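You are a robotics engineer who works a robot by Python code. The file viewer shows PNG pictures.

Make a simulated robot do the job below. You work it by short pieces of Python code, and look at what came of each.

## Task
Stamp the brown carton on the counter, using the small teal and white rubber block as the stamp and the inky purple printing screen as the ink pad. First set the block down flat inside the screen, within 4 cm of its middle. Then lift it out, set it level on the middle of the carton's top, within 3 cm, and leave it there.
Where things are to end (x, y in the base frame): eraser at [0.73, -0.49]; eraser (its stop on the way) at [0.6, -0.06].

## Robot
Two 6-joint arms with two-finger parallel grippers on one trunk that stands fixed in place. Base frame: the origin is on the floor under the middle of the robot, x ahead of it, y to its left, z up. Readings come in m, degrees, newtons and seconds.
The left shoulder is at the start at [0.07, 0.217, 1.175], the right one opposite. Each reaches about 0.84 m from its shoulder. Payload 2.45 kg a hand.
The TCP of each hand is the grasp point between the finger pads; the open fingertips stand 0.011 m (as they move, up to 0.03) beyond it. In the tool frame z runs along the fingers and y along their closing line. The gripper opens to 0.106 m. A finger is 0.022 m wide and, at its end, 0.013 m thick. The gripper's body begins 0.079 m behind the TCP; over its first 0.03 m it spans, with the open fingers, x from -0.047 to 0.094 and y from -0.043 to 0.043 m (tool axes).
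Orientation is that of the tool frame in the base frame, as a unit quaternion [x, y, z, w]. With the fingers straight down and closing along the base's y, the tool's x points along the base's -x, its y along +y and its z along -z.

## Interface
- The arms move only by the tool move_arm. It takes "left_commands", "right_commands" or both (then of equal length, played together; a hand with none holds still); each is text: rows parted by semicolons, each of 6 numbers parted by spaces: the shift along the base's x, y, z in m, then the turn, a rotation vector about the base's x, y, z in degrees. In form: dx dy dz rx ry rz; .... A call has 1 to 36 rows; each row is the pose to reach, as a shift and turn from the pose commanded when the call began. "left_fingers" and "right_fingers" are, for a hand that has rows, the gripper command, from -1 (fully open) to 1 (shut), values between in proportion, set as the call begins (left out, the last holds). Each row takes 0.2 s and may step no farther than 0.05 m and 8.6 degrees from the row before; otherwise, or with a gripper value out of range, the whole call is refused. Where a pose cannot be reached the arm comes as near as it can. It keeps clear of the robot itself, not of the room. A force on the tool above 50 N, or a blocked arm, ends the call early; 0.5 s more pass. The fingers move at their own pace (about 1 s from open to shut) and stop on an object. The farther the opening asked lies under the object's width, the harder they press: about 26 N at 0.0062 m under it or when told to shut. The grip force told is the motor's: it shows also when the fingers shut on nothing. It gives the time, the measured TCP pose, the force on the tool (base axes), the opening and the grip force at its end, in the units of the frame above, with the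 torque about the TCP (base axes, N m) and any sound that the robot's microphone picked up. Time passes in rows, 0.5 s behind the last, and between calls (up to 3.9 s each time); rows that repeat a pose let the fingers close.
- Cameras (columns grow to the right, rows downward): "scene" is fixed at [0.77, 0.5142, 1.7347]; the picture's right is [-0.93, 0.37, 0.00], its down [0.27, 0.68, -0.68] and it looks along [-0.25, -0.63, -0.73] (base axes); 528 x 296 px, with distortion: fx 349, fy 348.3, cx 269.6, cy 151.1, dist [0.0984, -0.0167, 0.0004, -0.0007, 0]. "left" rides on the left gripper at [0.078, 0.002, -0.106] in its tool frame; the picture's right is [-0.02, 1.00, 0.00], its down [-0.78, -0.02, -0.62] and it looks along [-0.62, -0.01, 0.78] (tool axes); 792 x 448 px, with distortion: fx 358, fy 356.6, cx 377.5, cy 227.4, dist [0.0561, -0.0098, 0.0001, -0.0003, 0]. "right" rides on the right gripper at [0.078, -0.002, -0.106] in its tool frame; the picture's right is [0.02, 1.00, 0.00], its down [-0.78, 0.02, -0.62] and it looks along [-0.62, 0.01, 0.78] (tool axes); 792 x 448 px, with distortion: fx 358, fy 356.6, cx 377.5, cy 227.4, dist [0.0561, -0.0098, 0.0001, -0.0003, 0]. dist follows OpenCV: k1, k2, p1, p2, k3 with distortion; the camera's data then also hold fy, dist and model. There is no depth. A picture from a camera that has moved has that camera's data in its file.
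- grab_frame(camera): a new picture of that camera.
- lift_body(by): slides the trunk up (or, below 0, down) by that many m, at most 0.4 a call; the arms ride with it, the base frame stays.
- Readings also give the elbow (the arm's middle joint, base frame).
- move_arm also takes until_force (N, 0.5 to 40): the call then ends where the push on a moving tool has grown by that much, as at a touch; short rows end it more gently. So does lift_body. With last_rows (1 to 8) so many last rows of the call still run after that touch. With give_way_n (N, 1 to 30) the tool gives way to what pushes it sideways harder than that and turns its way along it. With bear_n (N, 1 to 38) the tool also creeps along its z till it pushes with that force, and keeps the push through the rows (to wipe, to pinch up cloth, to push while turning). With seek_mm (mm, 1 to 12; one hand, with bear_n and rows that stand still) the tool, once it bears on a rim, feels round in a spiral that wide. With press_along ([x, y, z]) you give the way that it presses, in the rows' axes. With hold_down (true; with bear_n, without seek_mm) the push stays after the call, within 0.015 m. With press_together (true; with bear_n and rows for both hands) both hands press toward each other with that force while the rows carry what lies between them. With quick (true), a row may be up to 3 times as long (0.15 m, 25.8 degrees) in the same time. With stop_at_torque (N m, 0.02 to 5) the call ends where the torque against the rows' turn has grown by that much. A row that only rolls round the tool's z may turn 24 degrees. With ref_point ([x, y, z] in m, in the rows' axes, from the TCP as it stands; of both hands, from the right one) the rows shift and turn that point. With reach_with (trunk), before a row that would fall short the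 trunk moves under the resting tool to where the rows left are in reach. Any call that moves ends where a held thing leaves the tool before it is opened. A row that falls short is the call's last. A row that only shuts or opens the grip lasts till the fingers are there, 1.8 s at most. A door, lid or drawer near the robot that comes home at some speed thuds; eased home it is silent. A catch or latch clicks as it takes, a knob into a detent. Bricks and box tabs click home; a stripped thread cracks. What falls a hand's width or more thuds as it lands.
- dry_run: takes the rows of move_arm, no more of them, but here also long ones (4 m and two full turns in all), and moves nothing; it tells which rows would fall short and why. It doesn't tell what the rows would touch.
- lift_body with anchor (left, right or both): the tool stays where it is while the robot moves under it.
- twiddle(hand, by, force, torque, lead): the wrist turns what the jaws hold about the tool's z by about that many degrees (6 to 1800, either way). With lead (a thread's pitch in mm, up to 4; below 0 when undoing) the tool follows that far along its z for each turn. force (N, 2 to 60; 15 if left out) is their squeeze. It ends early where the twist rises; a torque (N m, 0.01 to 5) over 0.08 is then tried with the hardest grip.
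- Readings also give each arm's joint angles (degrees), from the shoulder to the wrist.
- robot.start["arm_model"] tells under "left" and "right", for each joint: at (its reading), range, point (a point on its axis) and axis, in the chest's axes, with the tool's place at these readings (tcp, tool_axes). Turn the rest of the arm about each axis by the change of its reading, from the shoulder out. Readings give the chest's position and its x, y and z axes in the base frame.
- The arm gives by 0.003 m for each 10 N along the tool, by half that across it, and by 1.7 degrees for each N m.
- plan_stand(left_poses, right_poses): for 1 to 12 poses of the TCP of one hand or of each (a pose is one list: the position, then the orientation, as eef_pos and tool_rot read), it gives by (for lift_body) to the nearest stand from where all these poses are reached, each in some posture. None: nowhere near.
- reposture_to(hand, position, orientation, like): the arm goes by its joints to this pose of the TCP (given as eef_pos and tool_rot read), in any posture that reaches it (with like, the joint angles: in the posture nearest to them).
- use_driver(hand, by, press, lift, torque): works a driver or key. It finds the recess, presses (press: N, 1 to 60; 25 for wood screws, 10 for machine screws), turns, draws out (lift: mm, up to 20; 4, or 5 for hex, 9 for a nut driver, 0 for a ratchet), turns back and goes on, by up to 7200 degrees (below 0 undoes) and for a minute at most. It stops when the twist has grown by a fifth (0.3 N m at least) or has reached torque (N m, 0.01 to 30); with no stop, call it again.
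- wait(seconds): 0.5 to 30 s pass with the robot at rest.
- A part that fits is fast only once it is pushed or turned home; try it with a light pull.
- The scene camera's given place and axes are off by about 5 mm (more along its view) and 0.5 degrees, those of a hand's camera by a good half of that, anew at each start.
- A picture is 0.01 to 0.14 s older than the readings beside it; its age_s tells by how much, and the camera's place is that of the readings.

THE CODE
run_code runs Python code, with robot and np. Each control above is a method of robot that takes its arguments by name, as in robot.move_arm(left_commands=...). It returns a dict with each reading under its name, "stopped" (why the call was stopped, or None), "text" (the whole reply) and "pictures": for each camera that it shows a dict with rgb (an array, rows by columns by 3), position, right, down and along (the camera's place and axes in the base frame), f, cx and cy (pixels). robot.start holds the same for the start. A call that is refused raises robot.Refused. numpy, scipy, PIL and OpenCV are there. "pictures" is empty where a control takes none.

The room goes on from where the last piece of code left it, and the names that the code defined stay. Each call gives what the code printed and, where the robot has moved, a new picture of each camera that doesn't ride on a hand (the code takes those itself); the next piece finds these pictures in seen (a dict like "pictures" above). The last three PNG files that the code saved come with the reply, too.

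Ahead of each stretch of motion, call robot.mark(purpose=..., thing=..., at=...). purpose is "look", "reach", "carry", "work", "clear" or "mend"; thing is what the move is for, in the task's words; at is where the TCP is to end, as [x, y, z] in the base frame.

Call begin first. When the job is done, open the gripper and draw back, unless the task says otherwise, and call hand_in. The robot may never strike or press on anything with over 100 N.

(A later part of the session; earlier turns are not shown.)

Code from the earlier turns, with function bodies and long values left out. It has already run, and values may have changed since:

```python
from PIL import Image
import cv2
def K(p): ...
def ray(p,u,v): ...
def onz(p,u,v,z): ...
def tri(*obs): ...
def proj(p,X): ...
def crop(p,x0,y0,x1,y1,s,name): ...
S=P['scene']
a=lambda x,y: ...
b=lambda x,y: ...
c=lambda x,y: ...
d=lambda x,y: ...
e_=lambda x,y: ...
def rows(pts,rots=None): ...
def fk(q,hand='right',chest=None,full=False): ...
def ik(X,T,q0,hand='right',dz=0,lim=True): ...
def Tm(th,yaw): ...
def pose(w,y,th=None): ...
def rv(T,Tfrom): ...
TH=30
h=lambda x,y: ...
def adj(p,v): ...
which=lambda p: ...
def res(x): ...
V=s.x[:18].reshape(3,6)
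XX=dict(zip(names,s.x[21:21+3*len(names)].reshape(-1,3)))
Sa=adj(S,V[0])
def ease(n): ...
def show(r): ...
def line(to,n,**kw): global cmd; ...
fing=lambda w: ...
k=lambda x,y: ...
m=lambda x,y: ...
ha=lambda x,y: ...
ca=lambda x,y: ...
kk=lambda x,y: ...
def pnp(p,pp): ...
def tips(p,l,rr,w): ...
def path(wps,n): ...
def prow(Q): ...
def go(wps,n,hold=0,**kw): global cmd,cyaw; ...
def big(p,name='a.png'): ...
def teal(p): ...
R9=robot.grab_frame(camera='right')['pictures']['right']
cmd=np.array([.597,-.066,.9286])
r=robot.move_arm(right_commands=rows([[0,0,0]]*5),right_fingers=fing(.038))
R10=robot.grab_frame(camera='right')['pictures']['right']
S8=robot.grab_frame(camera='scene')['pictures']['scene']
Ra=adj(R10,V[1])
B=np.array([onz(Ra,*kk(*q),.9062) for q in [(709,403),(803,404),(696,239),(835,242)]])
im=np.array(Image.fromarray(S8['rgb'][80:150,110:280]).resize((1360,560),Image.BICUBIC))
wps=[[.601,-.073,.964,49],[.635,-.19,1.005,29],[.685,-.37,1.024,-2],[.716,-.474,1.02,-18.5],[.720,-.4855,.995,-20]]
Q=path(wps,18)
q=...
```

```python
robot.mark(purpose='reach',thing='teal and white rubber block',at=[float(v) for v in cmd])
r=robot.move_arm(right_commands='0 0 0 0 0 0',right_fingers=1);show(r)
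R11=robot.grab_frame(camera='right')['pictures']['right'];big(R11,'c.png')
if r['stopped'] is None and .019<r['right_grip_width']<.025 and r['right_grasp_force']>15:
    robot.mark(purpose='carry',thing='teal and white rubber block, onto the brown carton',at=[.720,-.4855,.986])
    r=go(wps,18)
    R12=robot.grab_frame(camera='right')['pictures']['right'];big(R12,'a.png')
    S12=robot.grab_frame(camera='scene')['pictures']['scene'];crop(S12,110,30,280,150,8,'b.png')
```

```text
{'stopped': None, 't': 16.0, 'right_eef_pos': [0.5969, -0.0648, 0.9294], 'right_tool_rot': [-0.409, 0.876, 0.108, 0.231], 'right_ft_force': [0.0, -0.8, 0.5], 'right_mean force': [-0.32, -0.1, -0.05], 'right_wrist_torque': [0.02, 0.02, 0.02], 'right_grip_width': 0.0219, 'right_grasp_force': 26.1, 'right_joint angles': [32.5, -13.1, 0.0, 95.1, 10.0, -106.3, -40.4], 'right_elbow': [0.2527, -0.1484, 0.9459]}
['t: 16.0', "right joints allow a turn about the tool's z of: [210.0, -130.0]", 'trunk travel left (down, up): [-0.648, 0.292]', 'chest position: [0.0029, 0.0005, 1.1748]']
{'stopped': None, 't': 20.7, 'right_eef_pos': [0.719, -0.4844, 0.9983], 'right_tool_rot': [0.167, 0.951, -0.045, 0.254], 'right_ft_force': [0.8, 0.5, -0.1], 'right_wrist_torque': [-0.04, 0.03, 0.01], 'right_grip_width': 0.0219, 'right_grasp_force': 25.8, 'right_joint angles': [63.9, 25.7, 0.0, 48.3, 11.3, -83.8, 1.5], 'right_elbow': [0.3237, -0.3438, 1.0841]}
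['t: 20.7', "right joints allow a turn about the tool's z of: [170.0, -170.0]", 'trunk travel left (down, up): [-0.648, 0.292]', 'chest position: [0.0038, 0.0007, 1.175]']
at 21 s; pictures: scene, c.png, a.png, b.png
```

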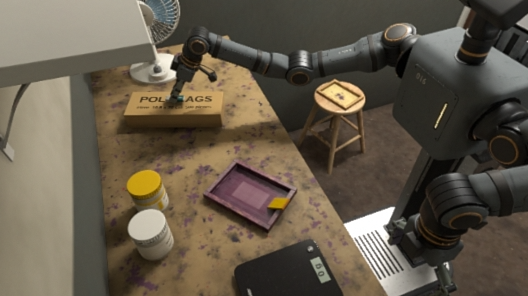

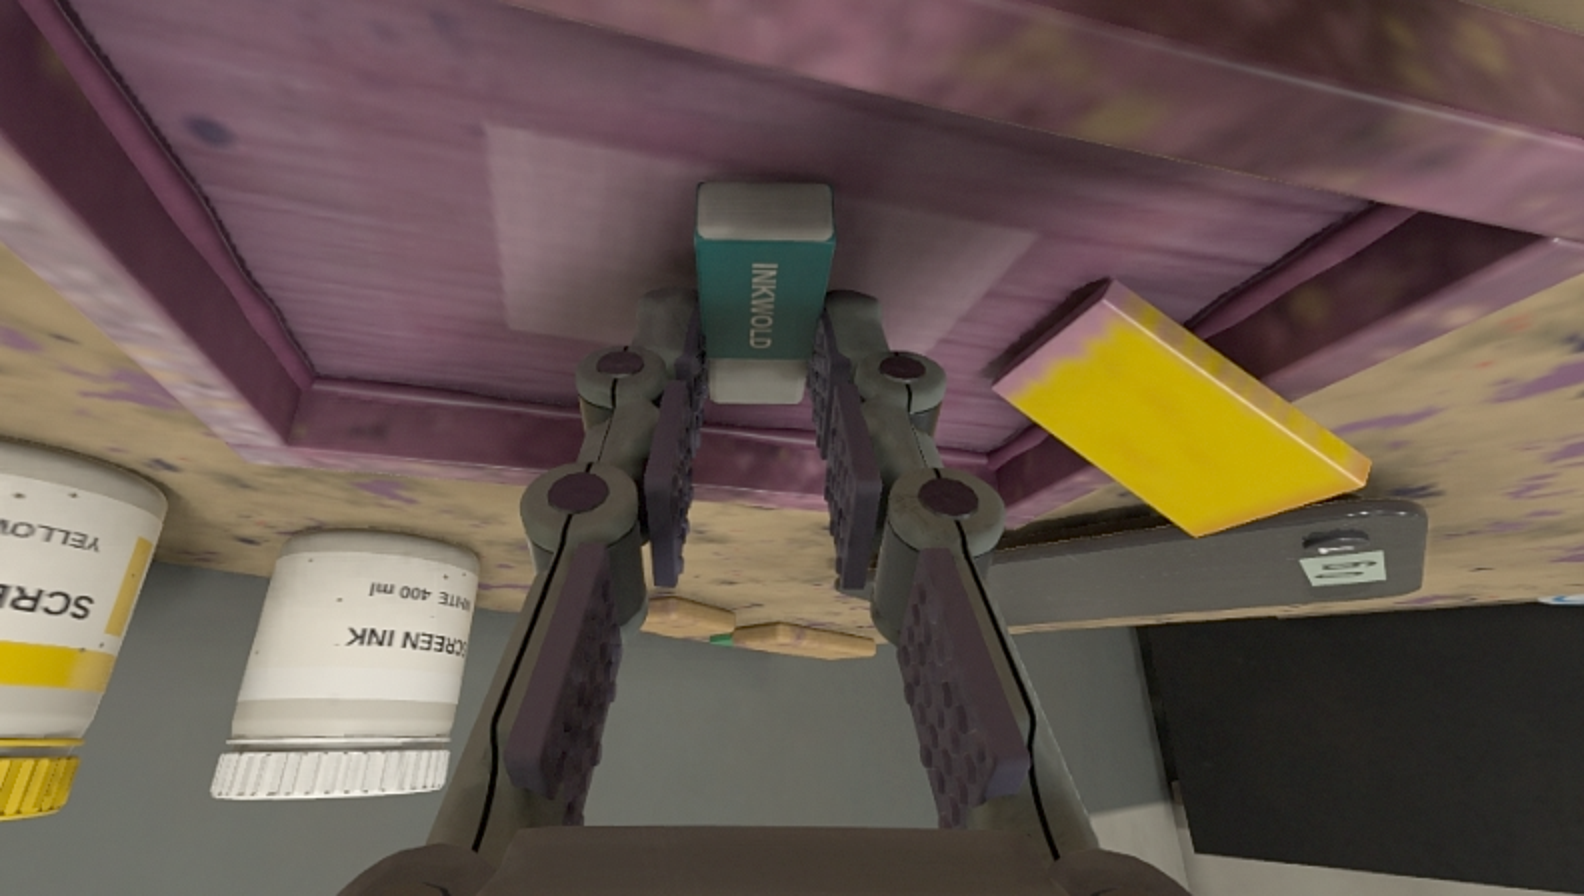

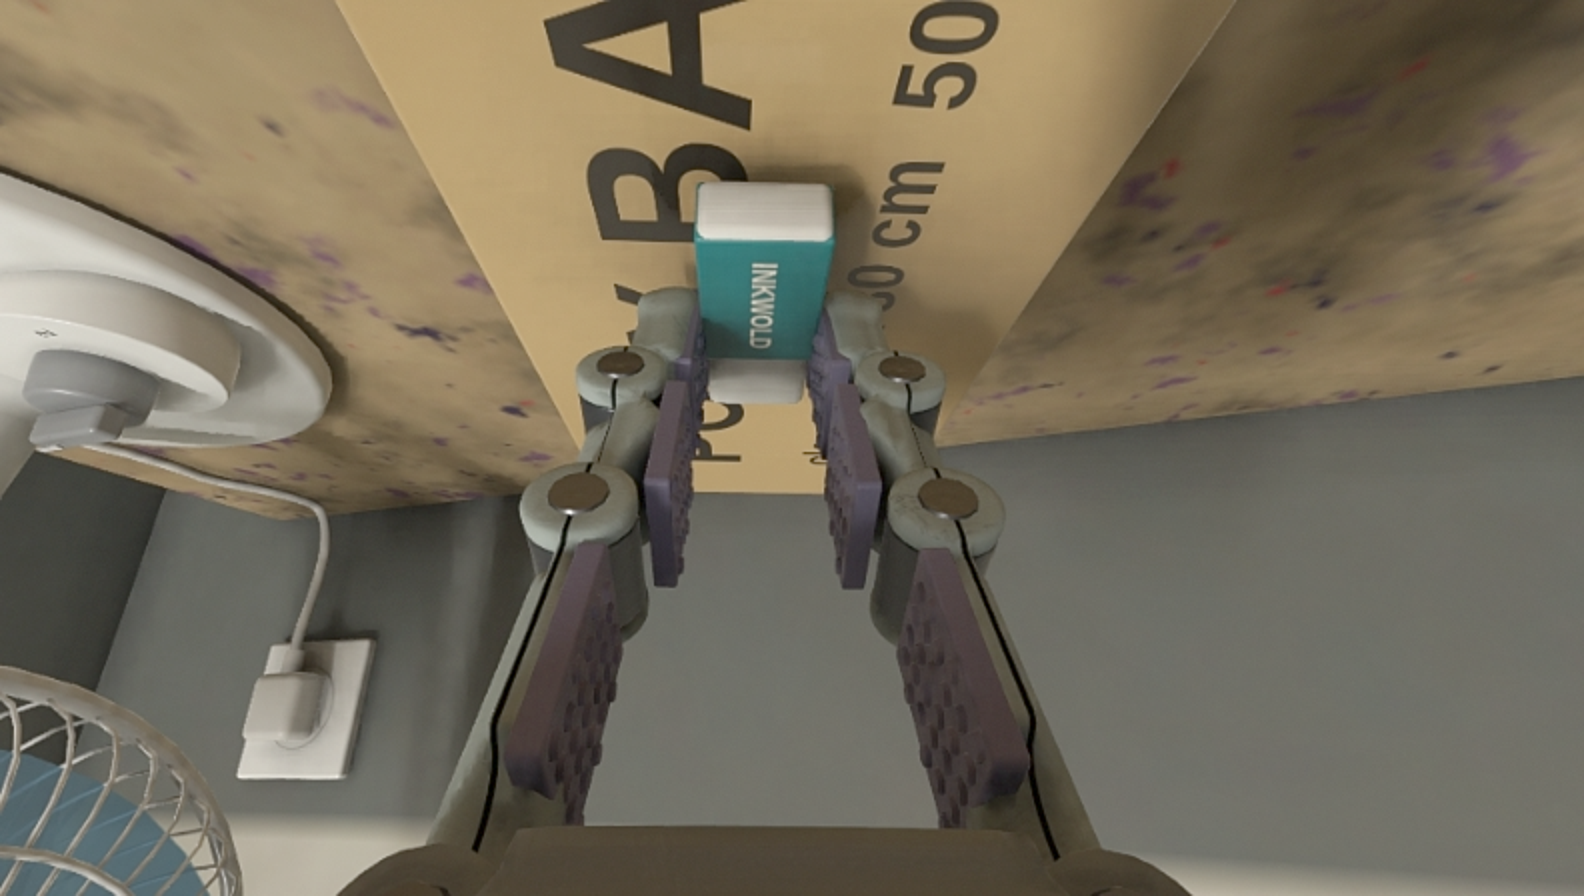

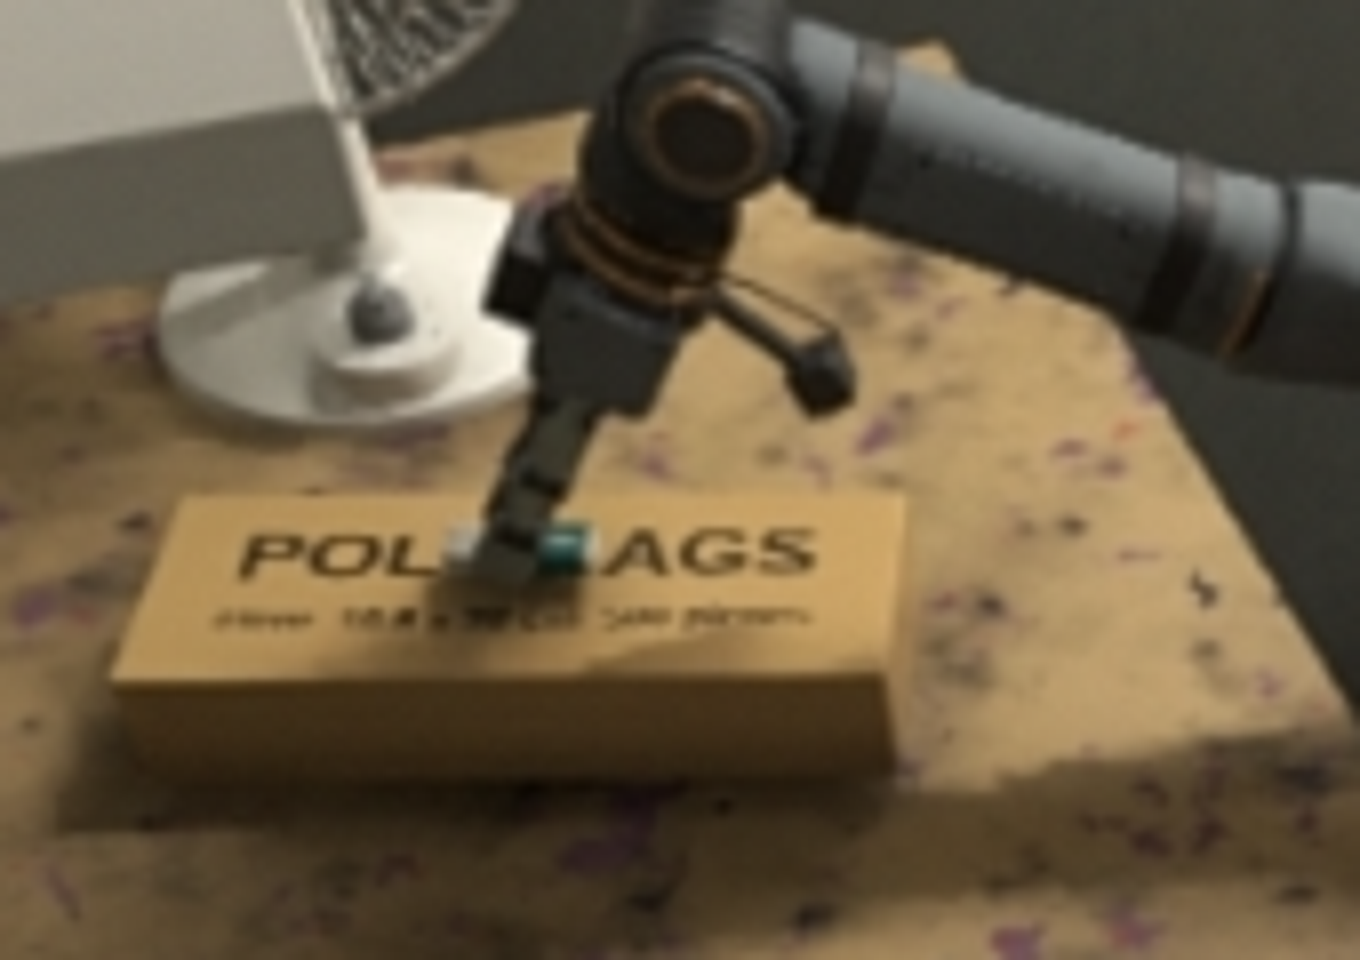

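```python
r=robot.move_arm(right_commands=rows([[0,0,-z] for z in [.003,.006,.008,.0095,.011,.0125,.014]]),until_force=3);show(r)
R13=robot.grab_frame(camera='right')['pictures']['right'];big(R13,'a.png')
```

```text
{'stopped': "stopped in row 7 (right hand): the force on the tool changed by as much as was asked; the commanded pose now lies on the row's line, as far along as the tool got", 't': 22.7, 'right_eef_pos': [0.7196, -0.4851, 0.9868], 'right_tool_rot': [0.167, 0.952, -0.044, 0.254], 'right_ft_force': [0.1, 0.8, 2.1], 'right_wrist_torque': [-0.02, 0.07, 0.0], 'right_grip_width': 0.0219, 'right_grasp_force': 26.6, 'right_joint angles': [63.4, 25.5, 0.0, 47.3, 11.4, -82.5, 1.4], 'right_elbow': [0.3252, -0.3445, 1.0789]}
['t: 22.7', "right joints allow a turn about the tool's z of: [170.0, -170.0]", 'trunk travel left (down, up): [-0.648, 0.292]', 'chest position: [0.0036, 0.0007, 1.175]', "stopped in row 7 (right hand): the force on the tool changed by as much as was asked; the commanded pose now lies on the row's line, as far along as the tool got"]
at 23 s; pictures: scene, a.png
```

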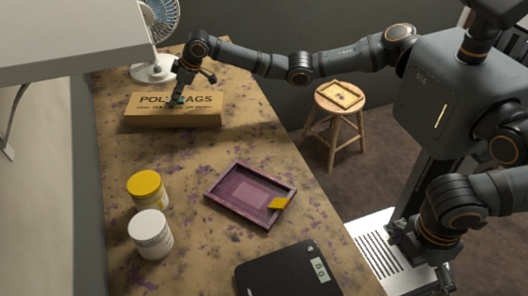

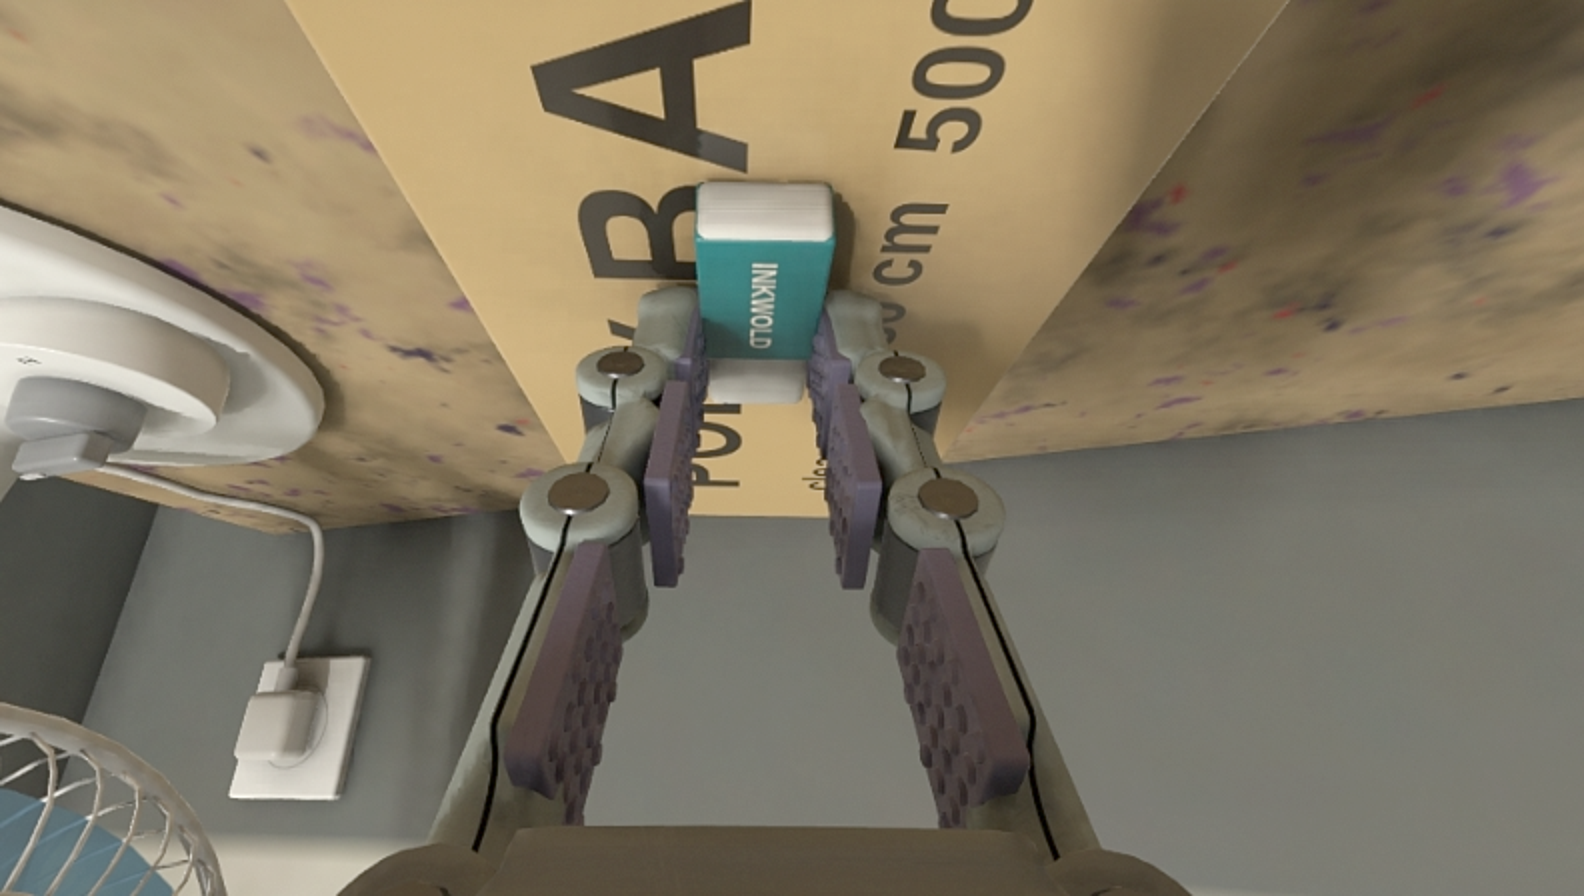

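```python
cmd=np.array([.720,-.4855,.986])
wps=[[.706,-.4805,1.02,-20],[.625,-.451,1.075,-20]]
t=robot.dry_run(right_commands=prow(path(wps,7)))['text'];print(t)
if 'every row' in t:
    robot.mark(purpose='clear',thing='teal and white rubber block, left on the brown carton',at=[.625,-.451,1.075])
    r=robot.move_arm(right_commands='0 0 0 0 0 0',right_fingers=fing(.055));show(r)
    if r['right_grip_width']>.035:
        r=go(wps,7,right_fingers=-1)
R14=robot.grab_frame(camera='right')['pictures']['right'];big(R14,'a.png')
S14=robot.grab_frame(camera='scene')['pictures']['scene'];crop(S14,110,80,280,150,8,'b.png')
Image.fromarray(np.vstack([S['rgb'],S14['rgb']])).resize((1056,1184),Image.BICUBIC).save('c.png')
```

```text
every row is in reach
{'stopped': None, 't': 23.7, 'right_eef_pos': [0.7183, -0.4852, 0.9867], 'right_tool_rot': [0.167, 0.952, -0.044, 0.254], 'right_ft_force': [0.5, 0.0, -0.3], 'right_mean force': [-0.1, 0.03, 0.14], 'right_wrist_torque': [-0.04, -0.02, -0.03], 'right_grip_width': 0.0547, 'right_grasp_force': 0.1, 'right_joint angles': [63.2, 25.6, 0.0, 47.7, 11.5, -82.7, 1.4], 'right_elbow': [0.3234, -0.3452, 1.081]}
['t: 23.7', "right joints allow a turn about the tool's z of: [170.0, -170.0]", 'trunk travel left (down, up): [-0.648, 0.292]', 'chest position: [0.0038, 0.0007, 1.175]']
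{'stopped': None, 't': 25.6, 'right_eef_pos': [0.6253, -0.4494, 1.0777], 'right_tool_rot': [0.168, 0.951, -0.045, 0.254], 'right_ft_force': [0.1, 0.6, 0.5], 'right_wrist_torque': [-0.01, -0.04, 0.0], 'right_grip_width': 0.1059, 'right_grasp_force': 0.0, 'right_joint angles': [52.5, 32.9, 0.0, 84.3, 21.3, -108.3, 10.8], 'right_elbow': [0.2867, -0.3772, 1.0473]}
['t: 25.6', "right joints allow a turn about the tool's z of: [160.0, -180.0]", 'trunk travel left (down, up): [-0.648, 0.292]', 'chest position: [0.0034, 0.0007, 1.1751]']
at 26 s; pictures: scene, a.png, b.png, c.png
```

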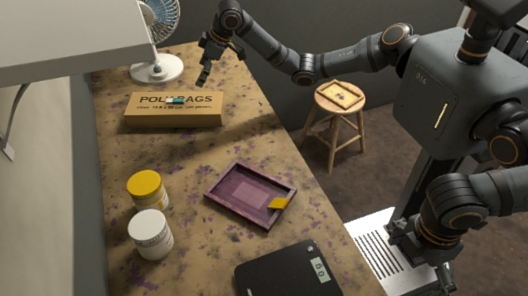

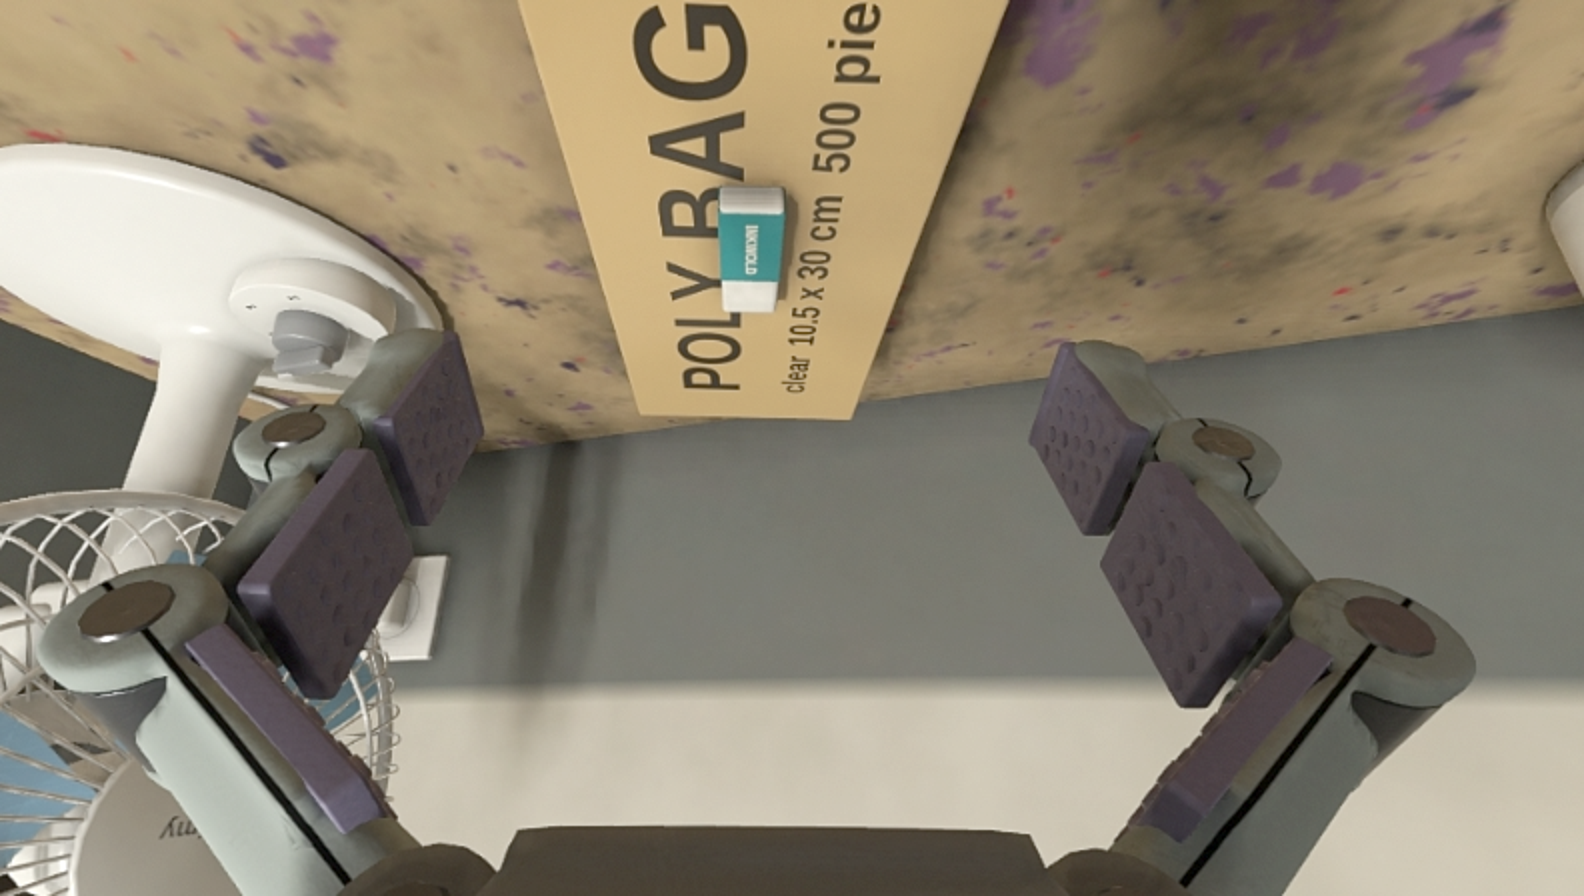

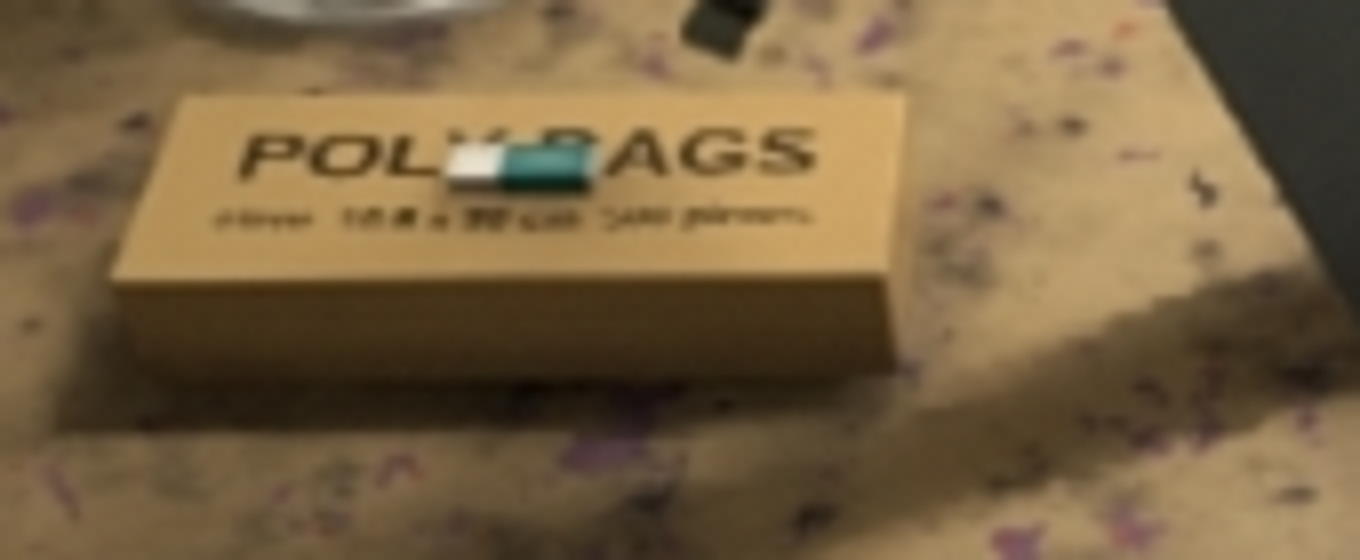

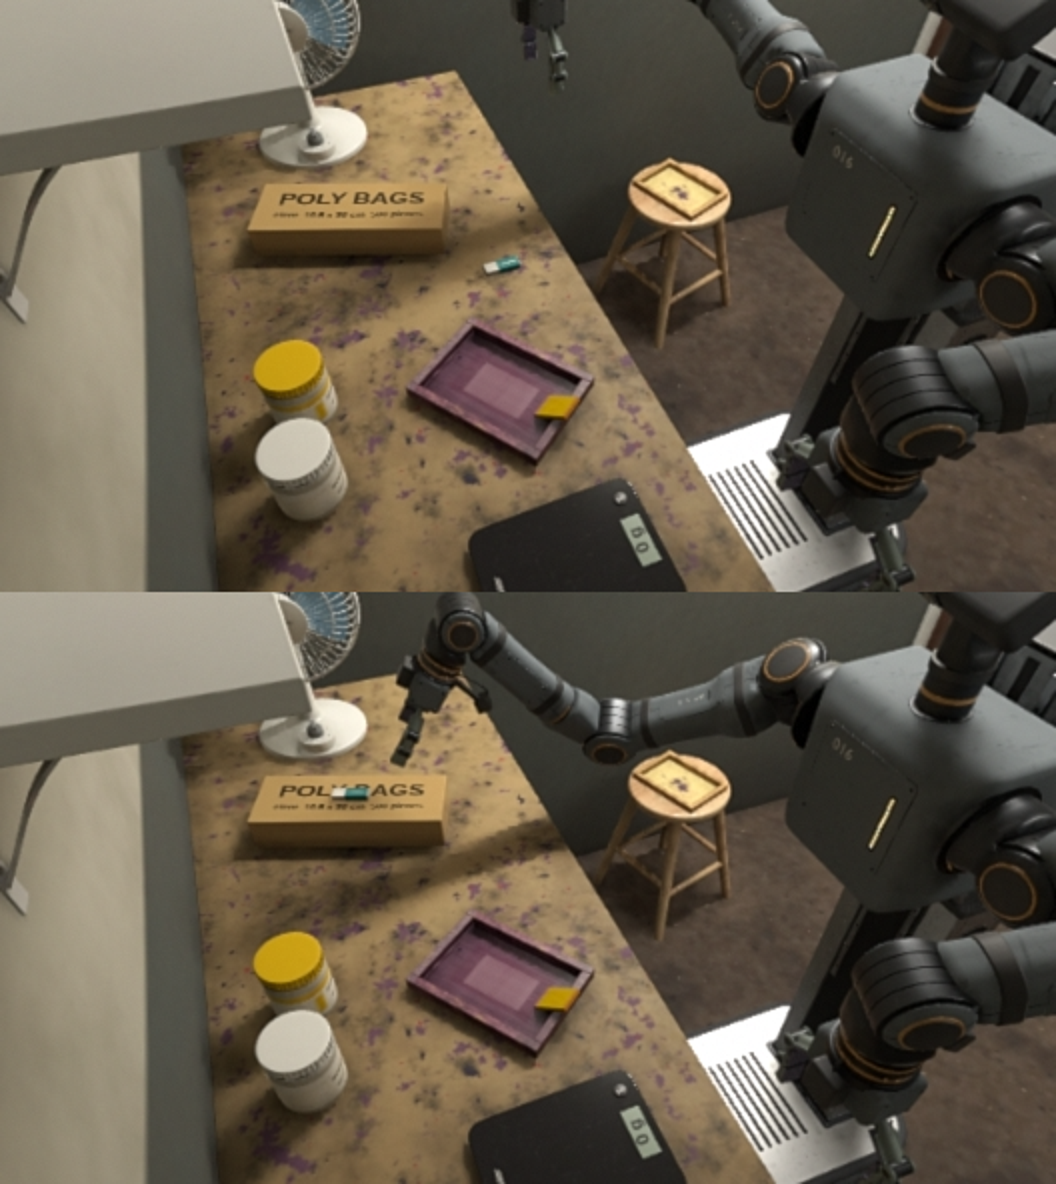

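```python
Ra=adj(R14,V[1]);cc=np.mean([XX[n] for n in ['ct','ct2','ct3','ct4']],0)
bh=np.mean([onz(Ra,*kk(*q),.9634) for q in [(718,213),(785,214),(723,310),(774,312)]],0)
bs=onz(Sa,*a(521,161)[1:],.9634)
print(cc,bh,bs,np.linalg.norm((bh-cc)[:2]),np.linalg.norm((bs-cc)[:2]))
crop(seen['scene'],110,80,280,150,6,'b.png')
```

```text
[ 0.7263 -0.4874  0.9514] [ 0.7246 -0.4873  0.9634] [ 0.7255 -0.4873  0.9634] 0.001708996813518591 0.0008257045207430966
at 26 s; pictures: b.png
```

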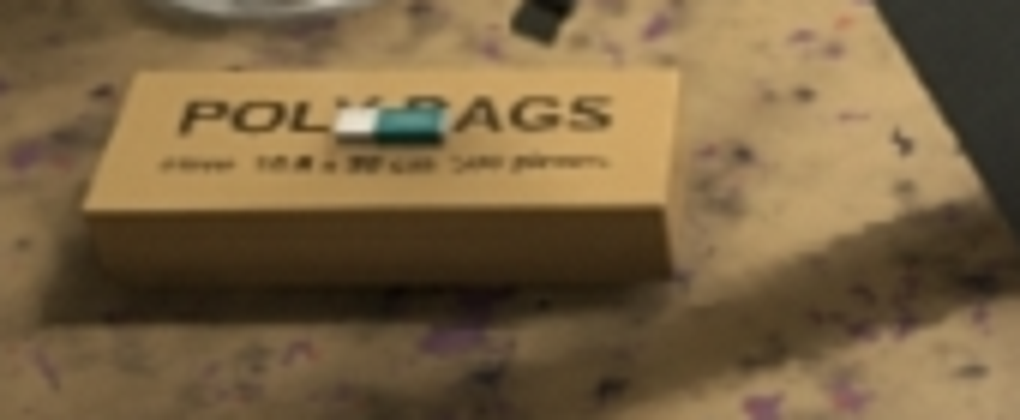

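Request:
hand_in()

```text
Handed in.
```

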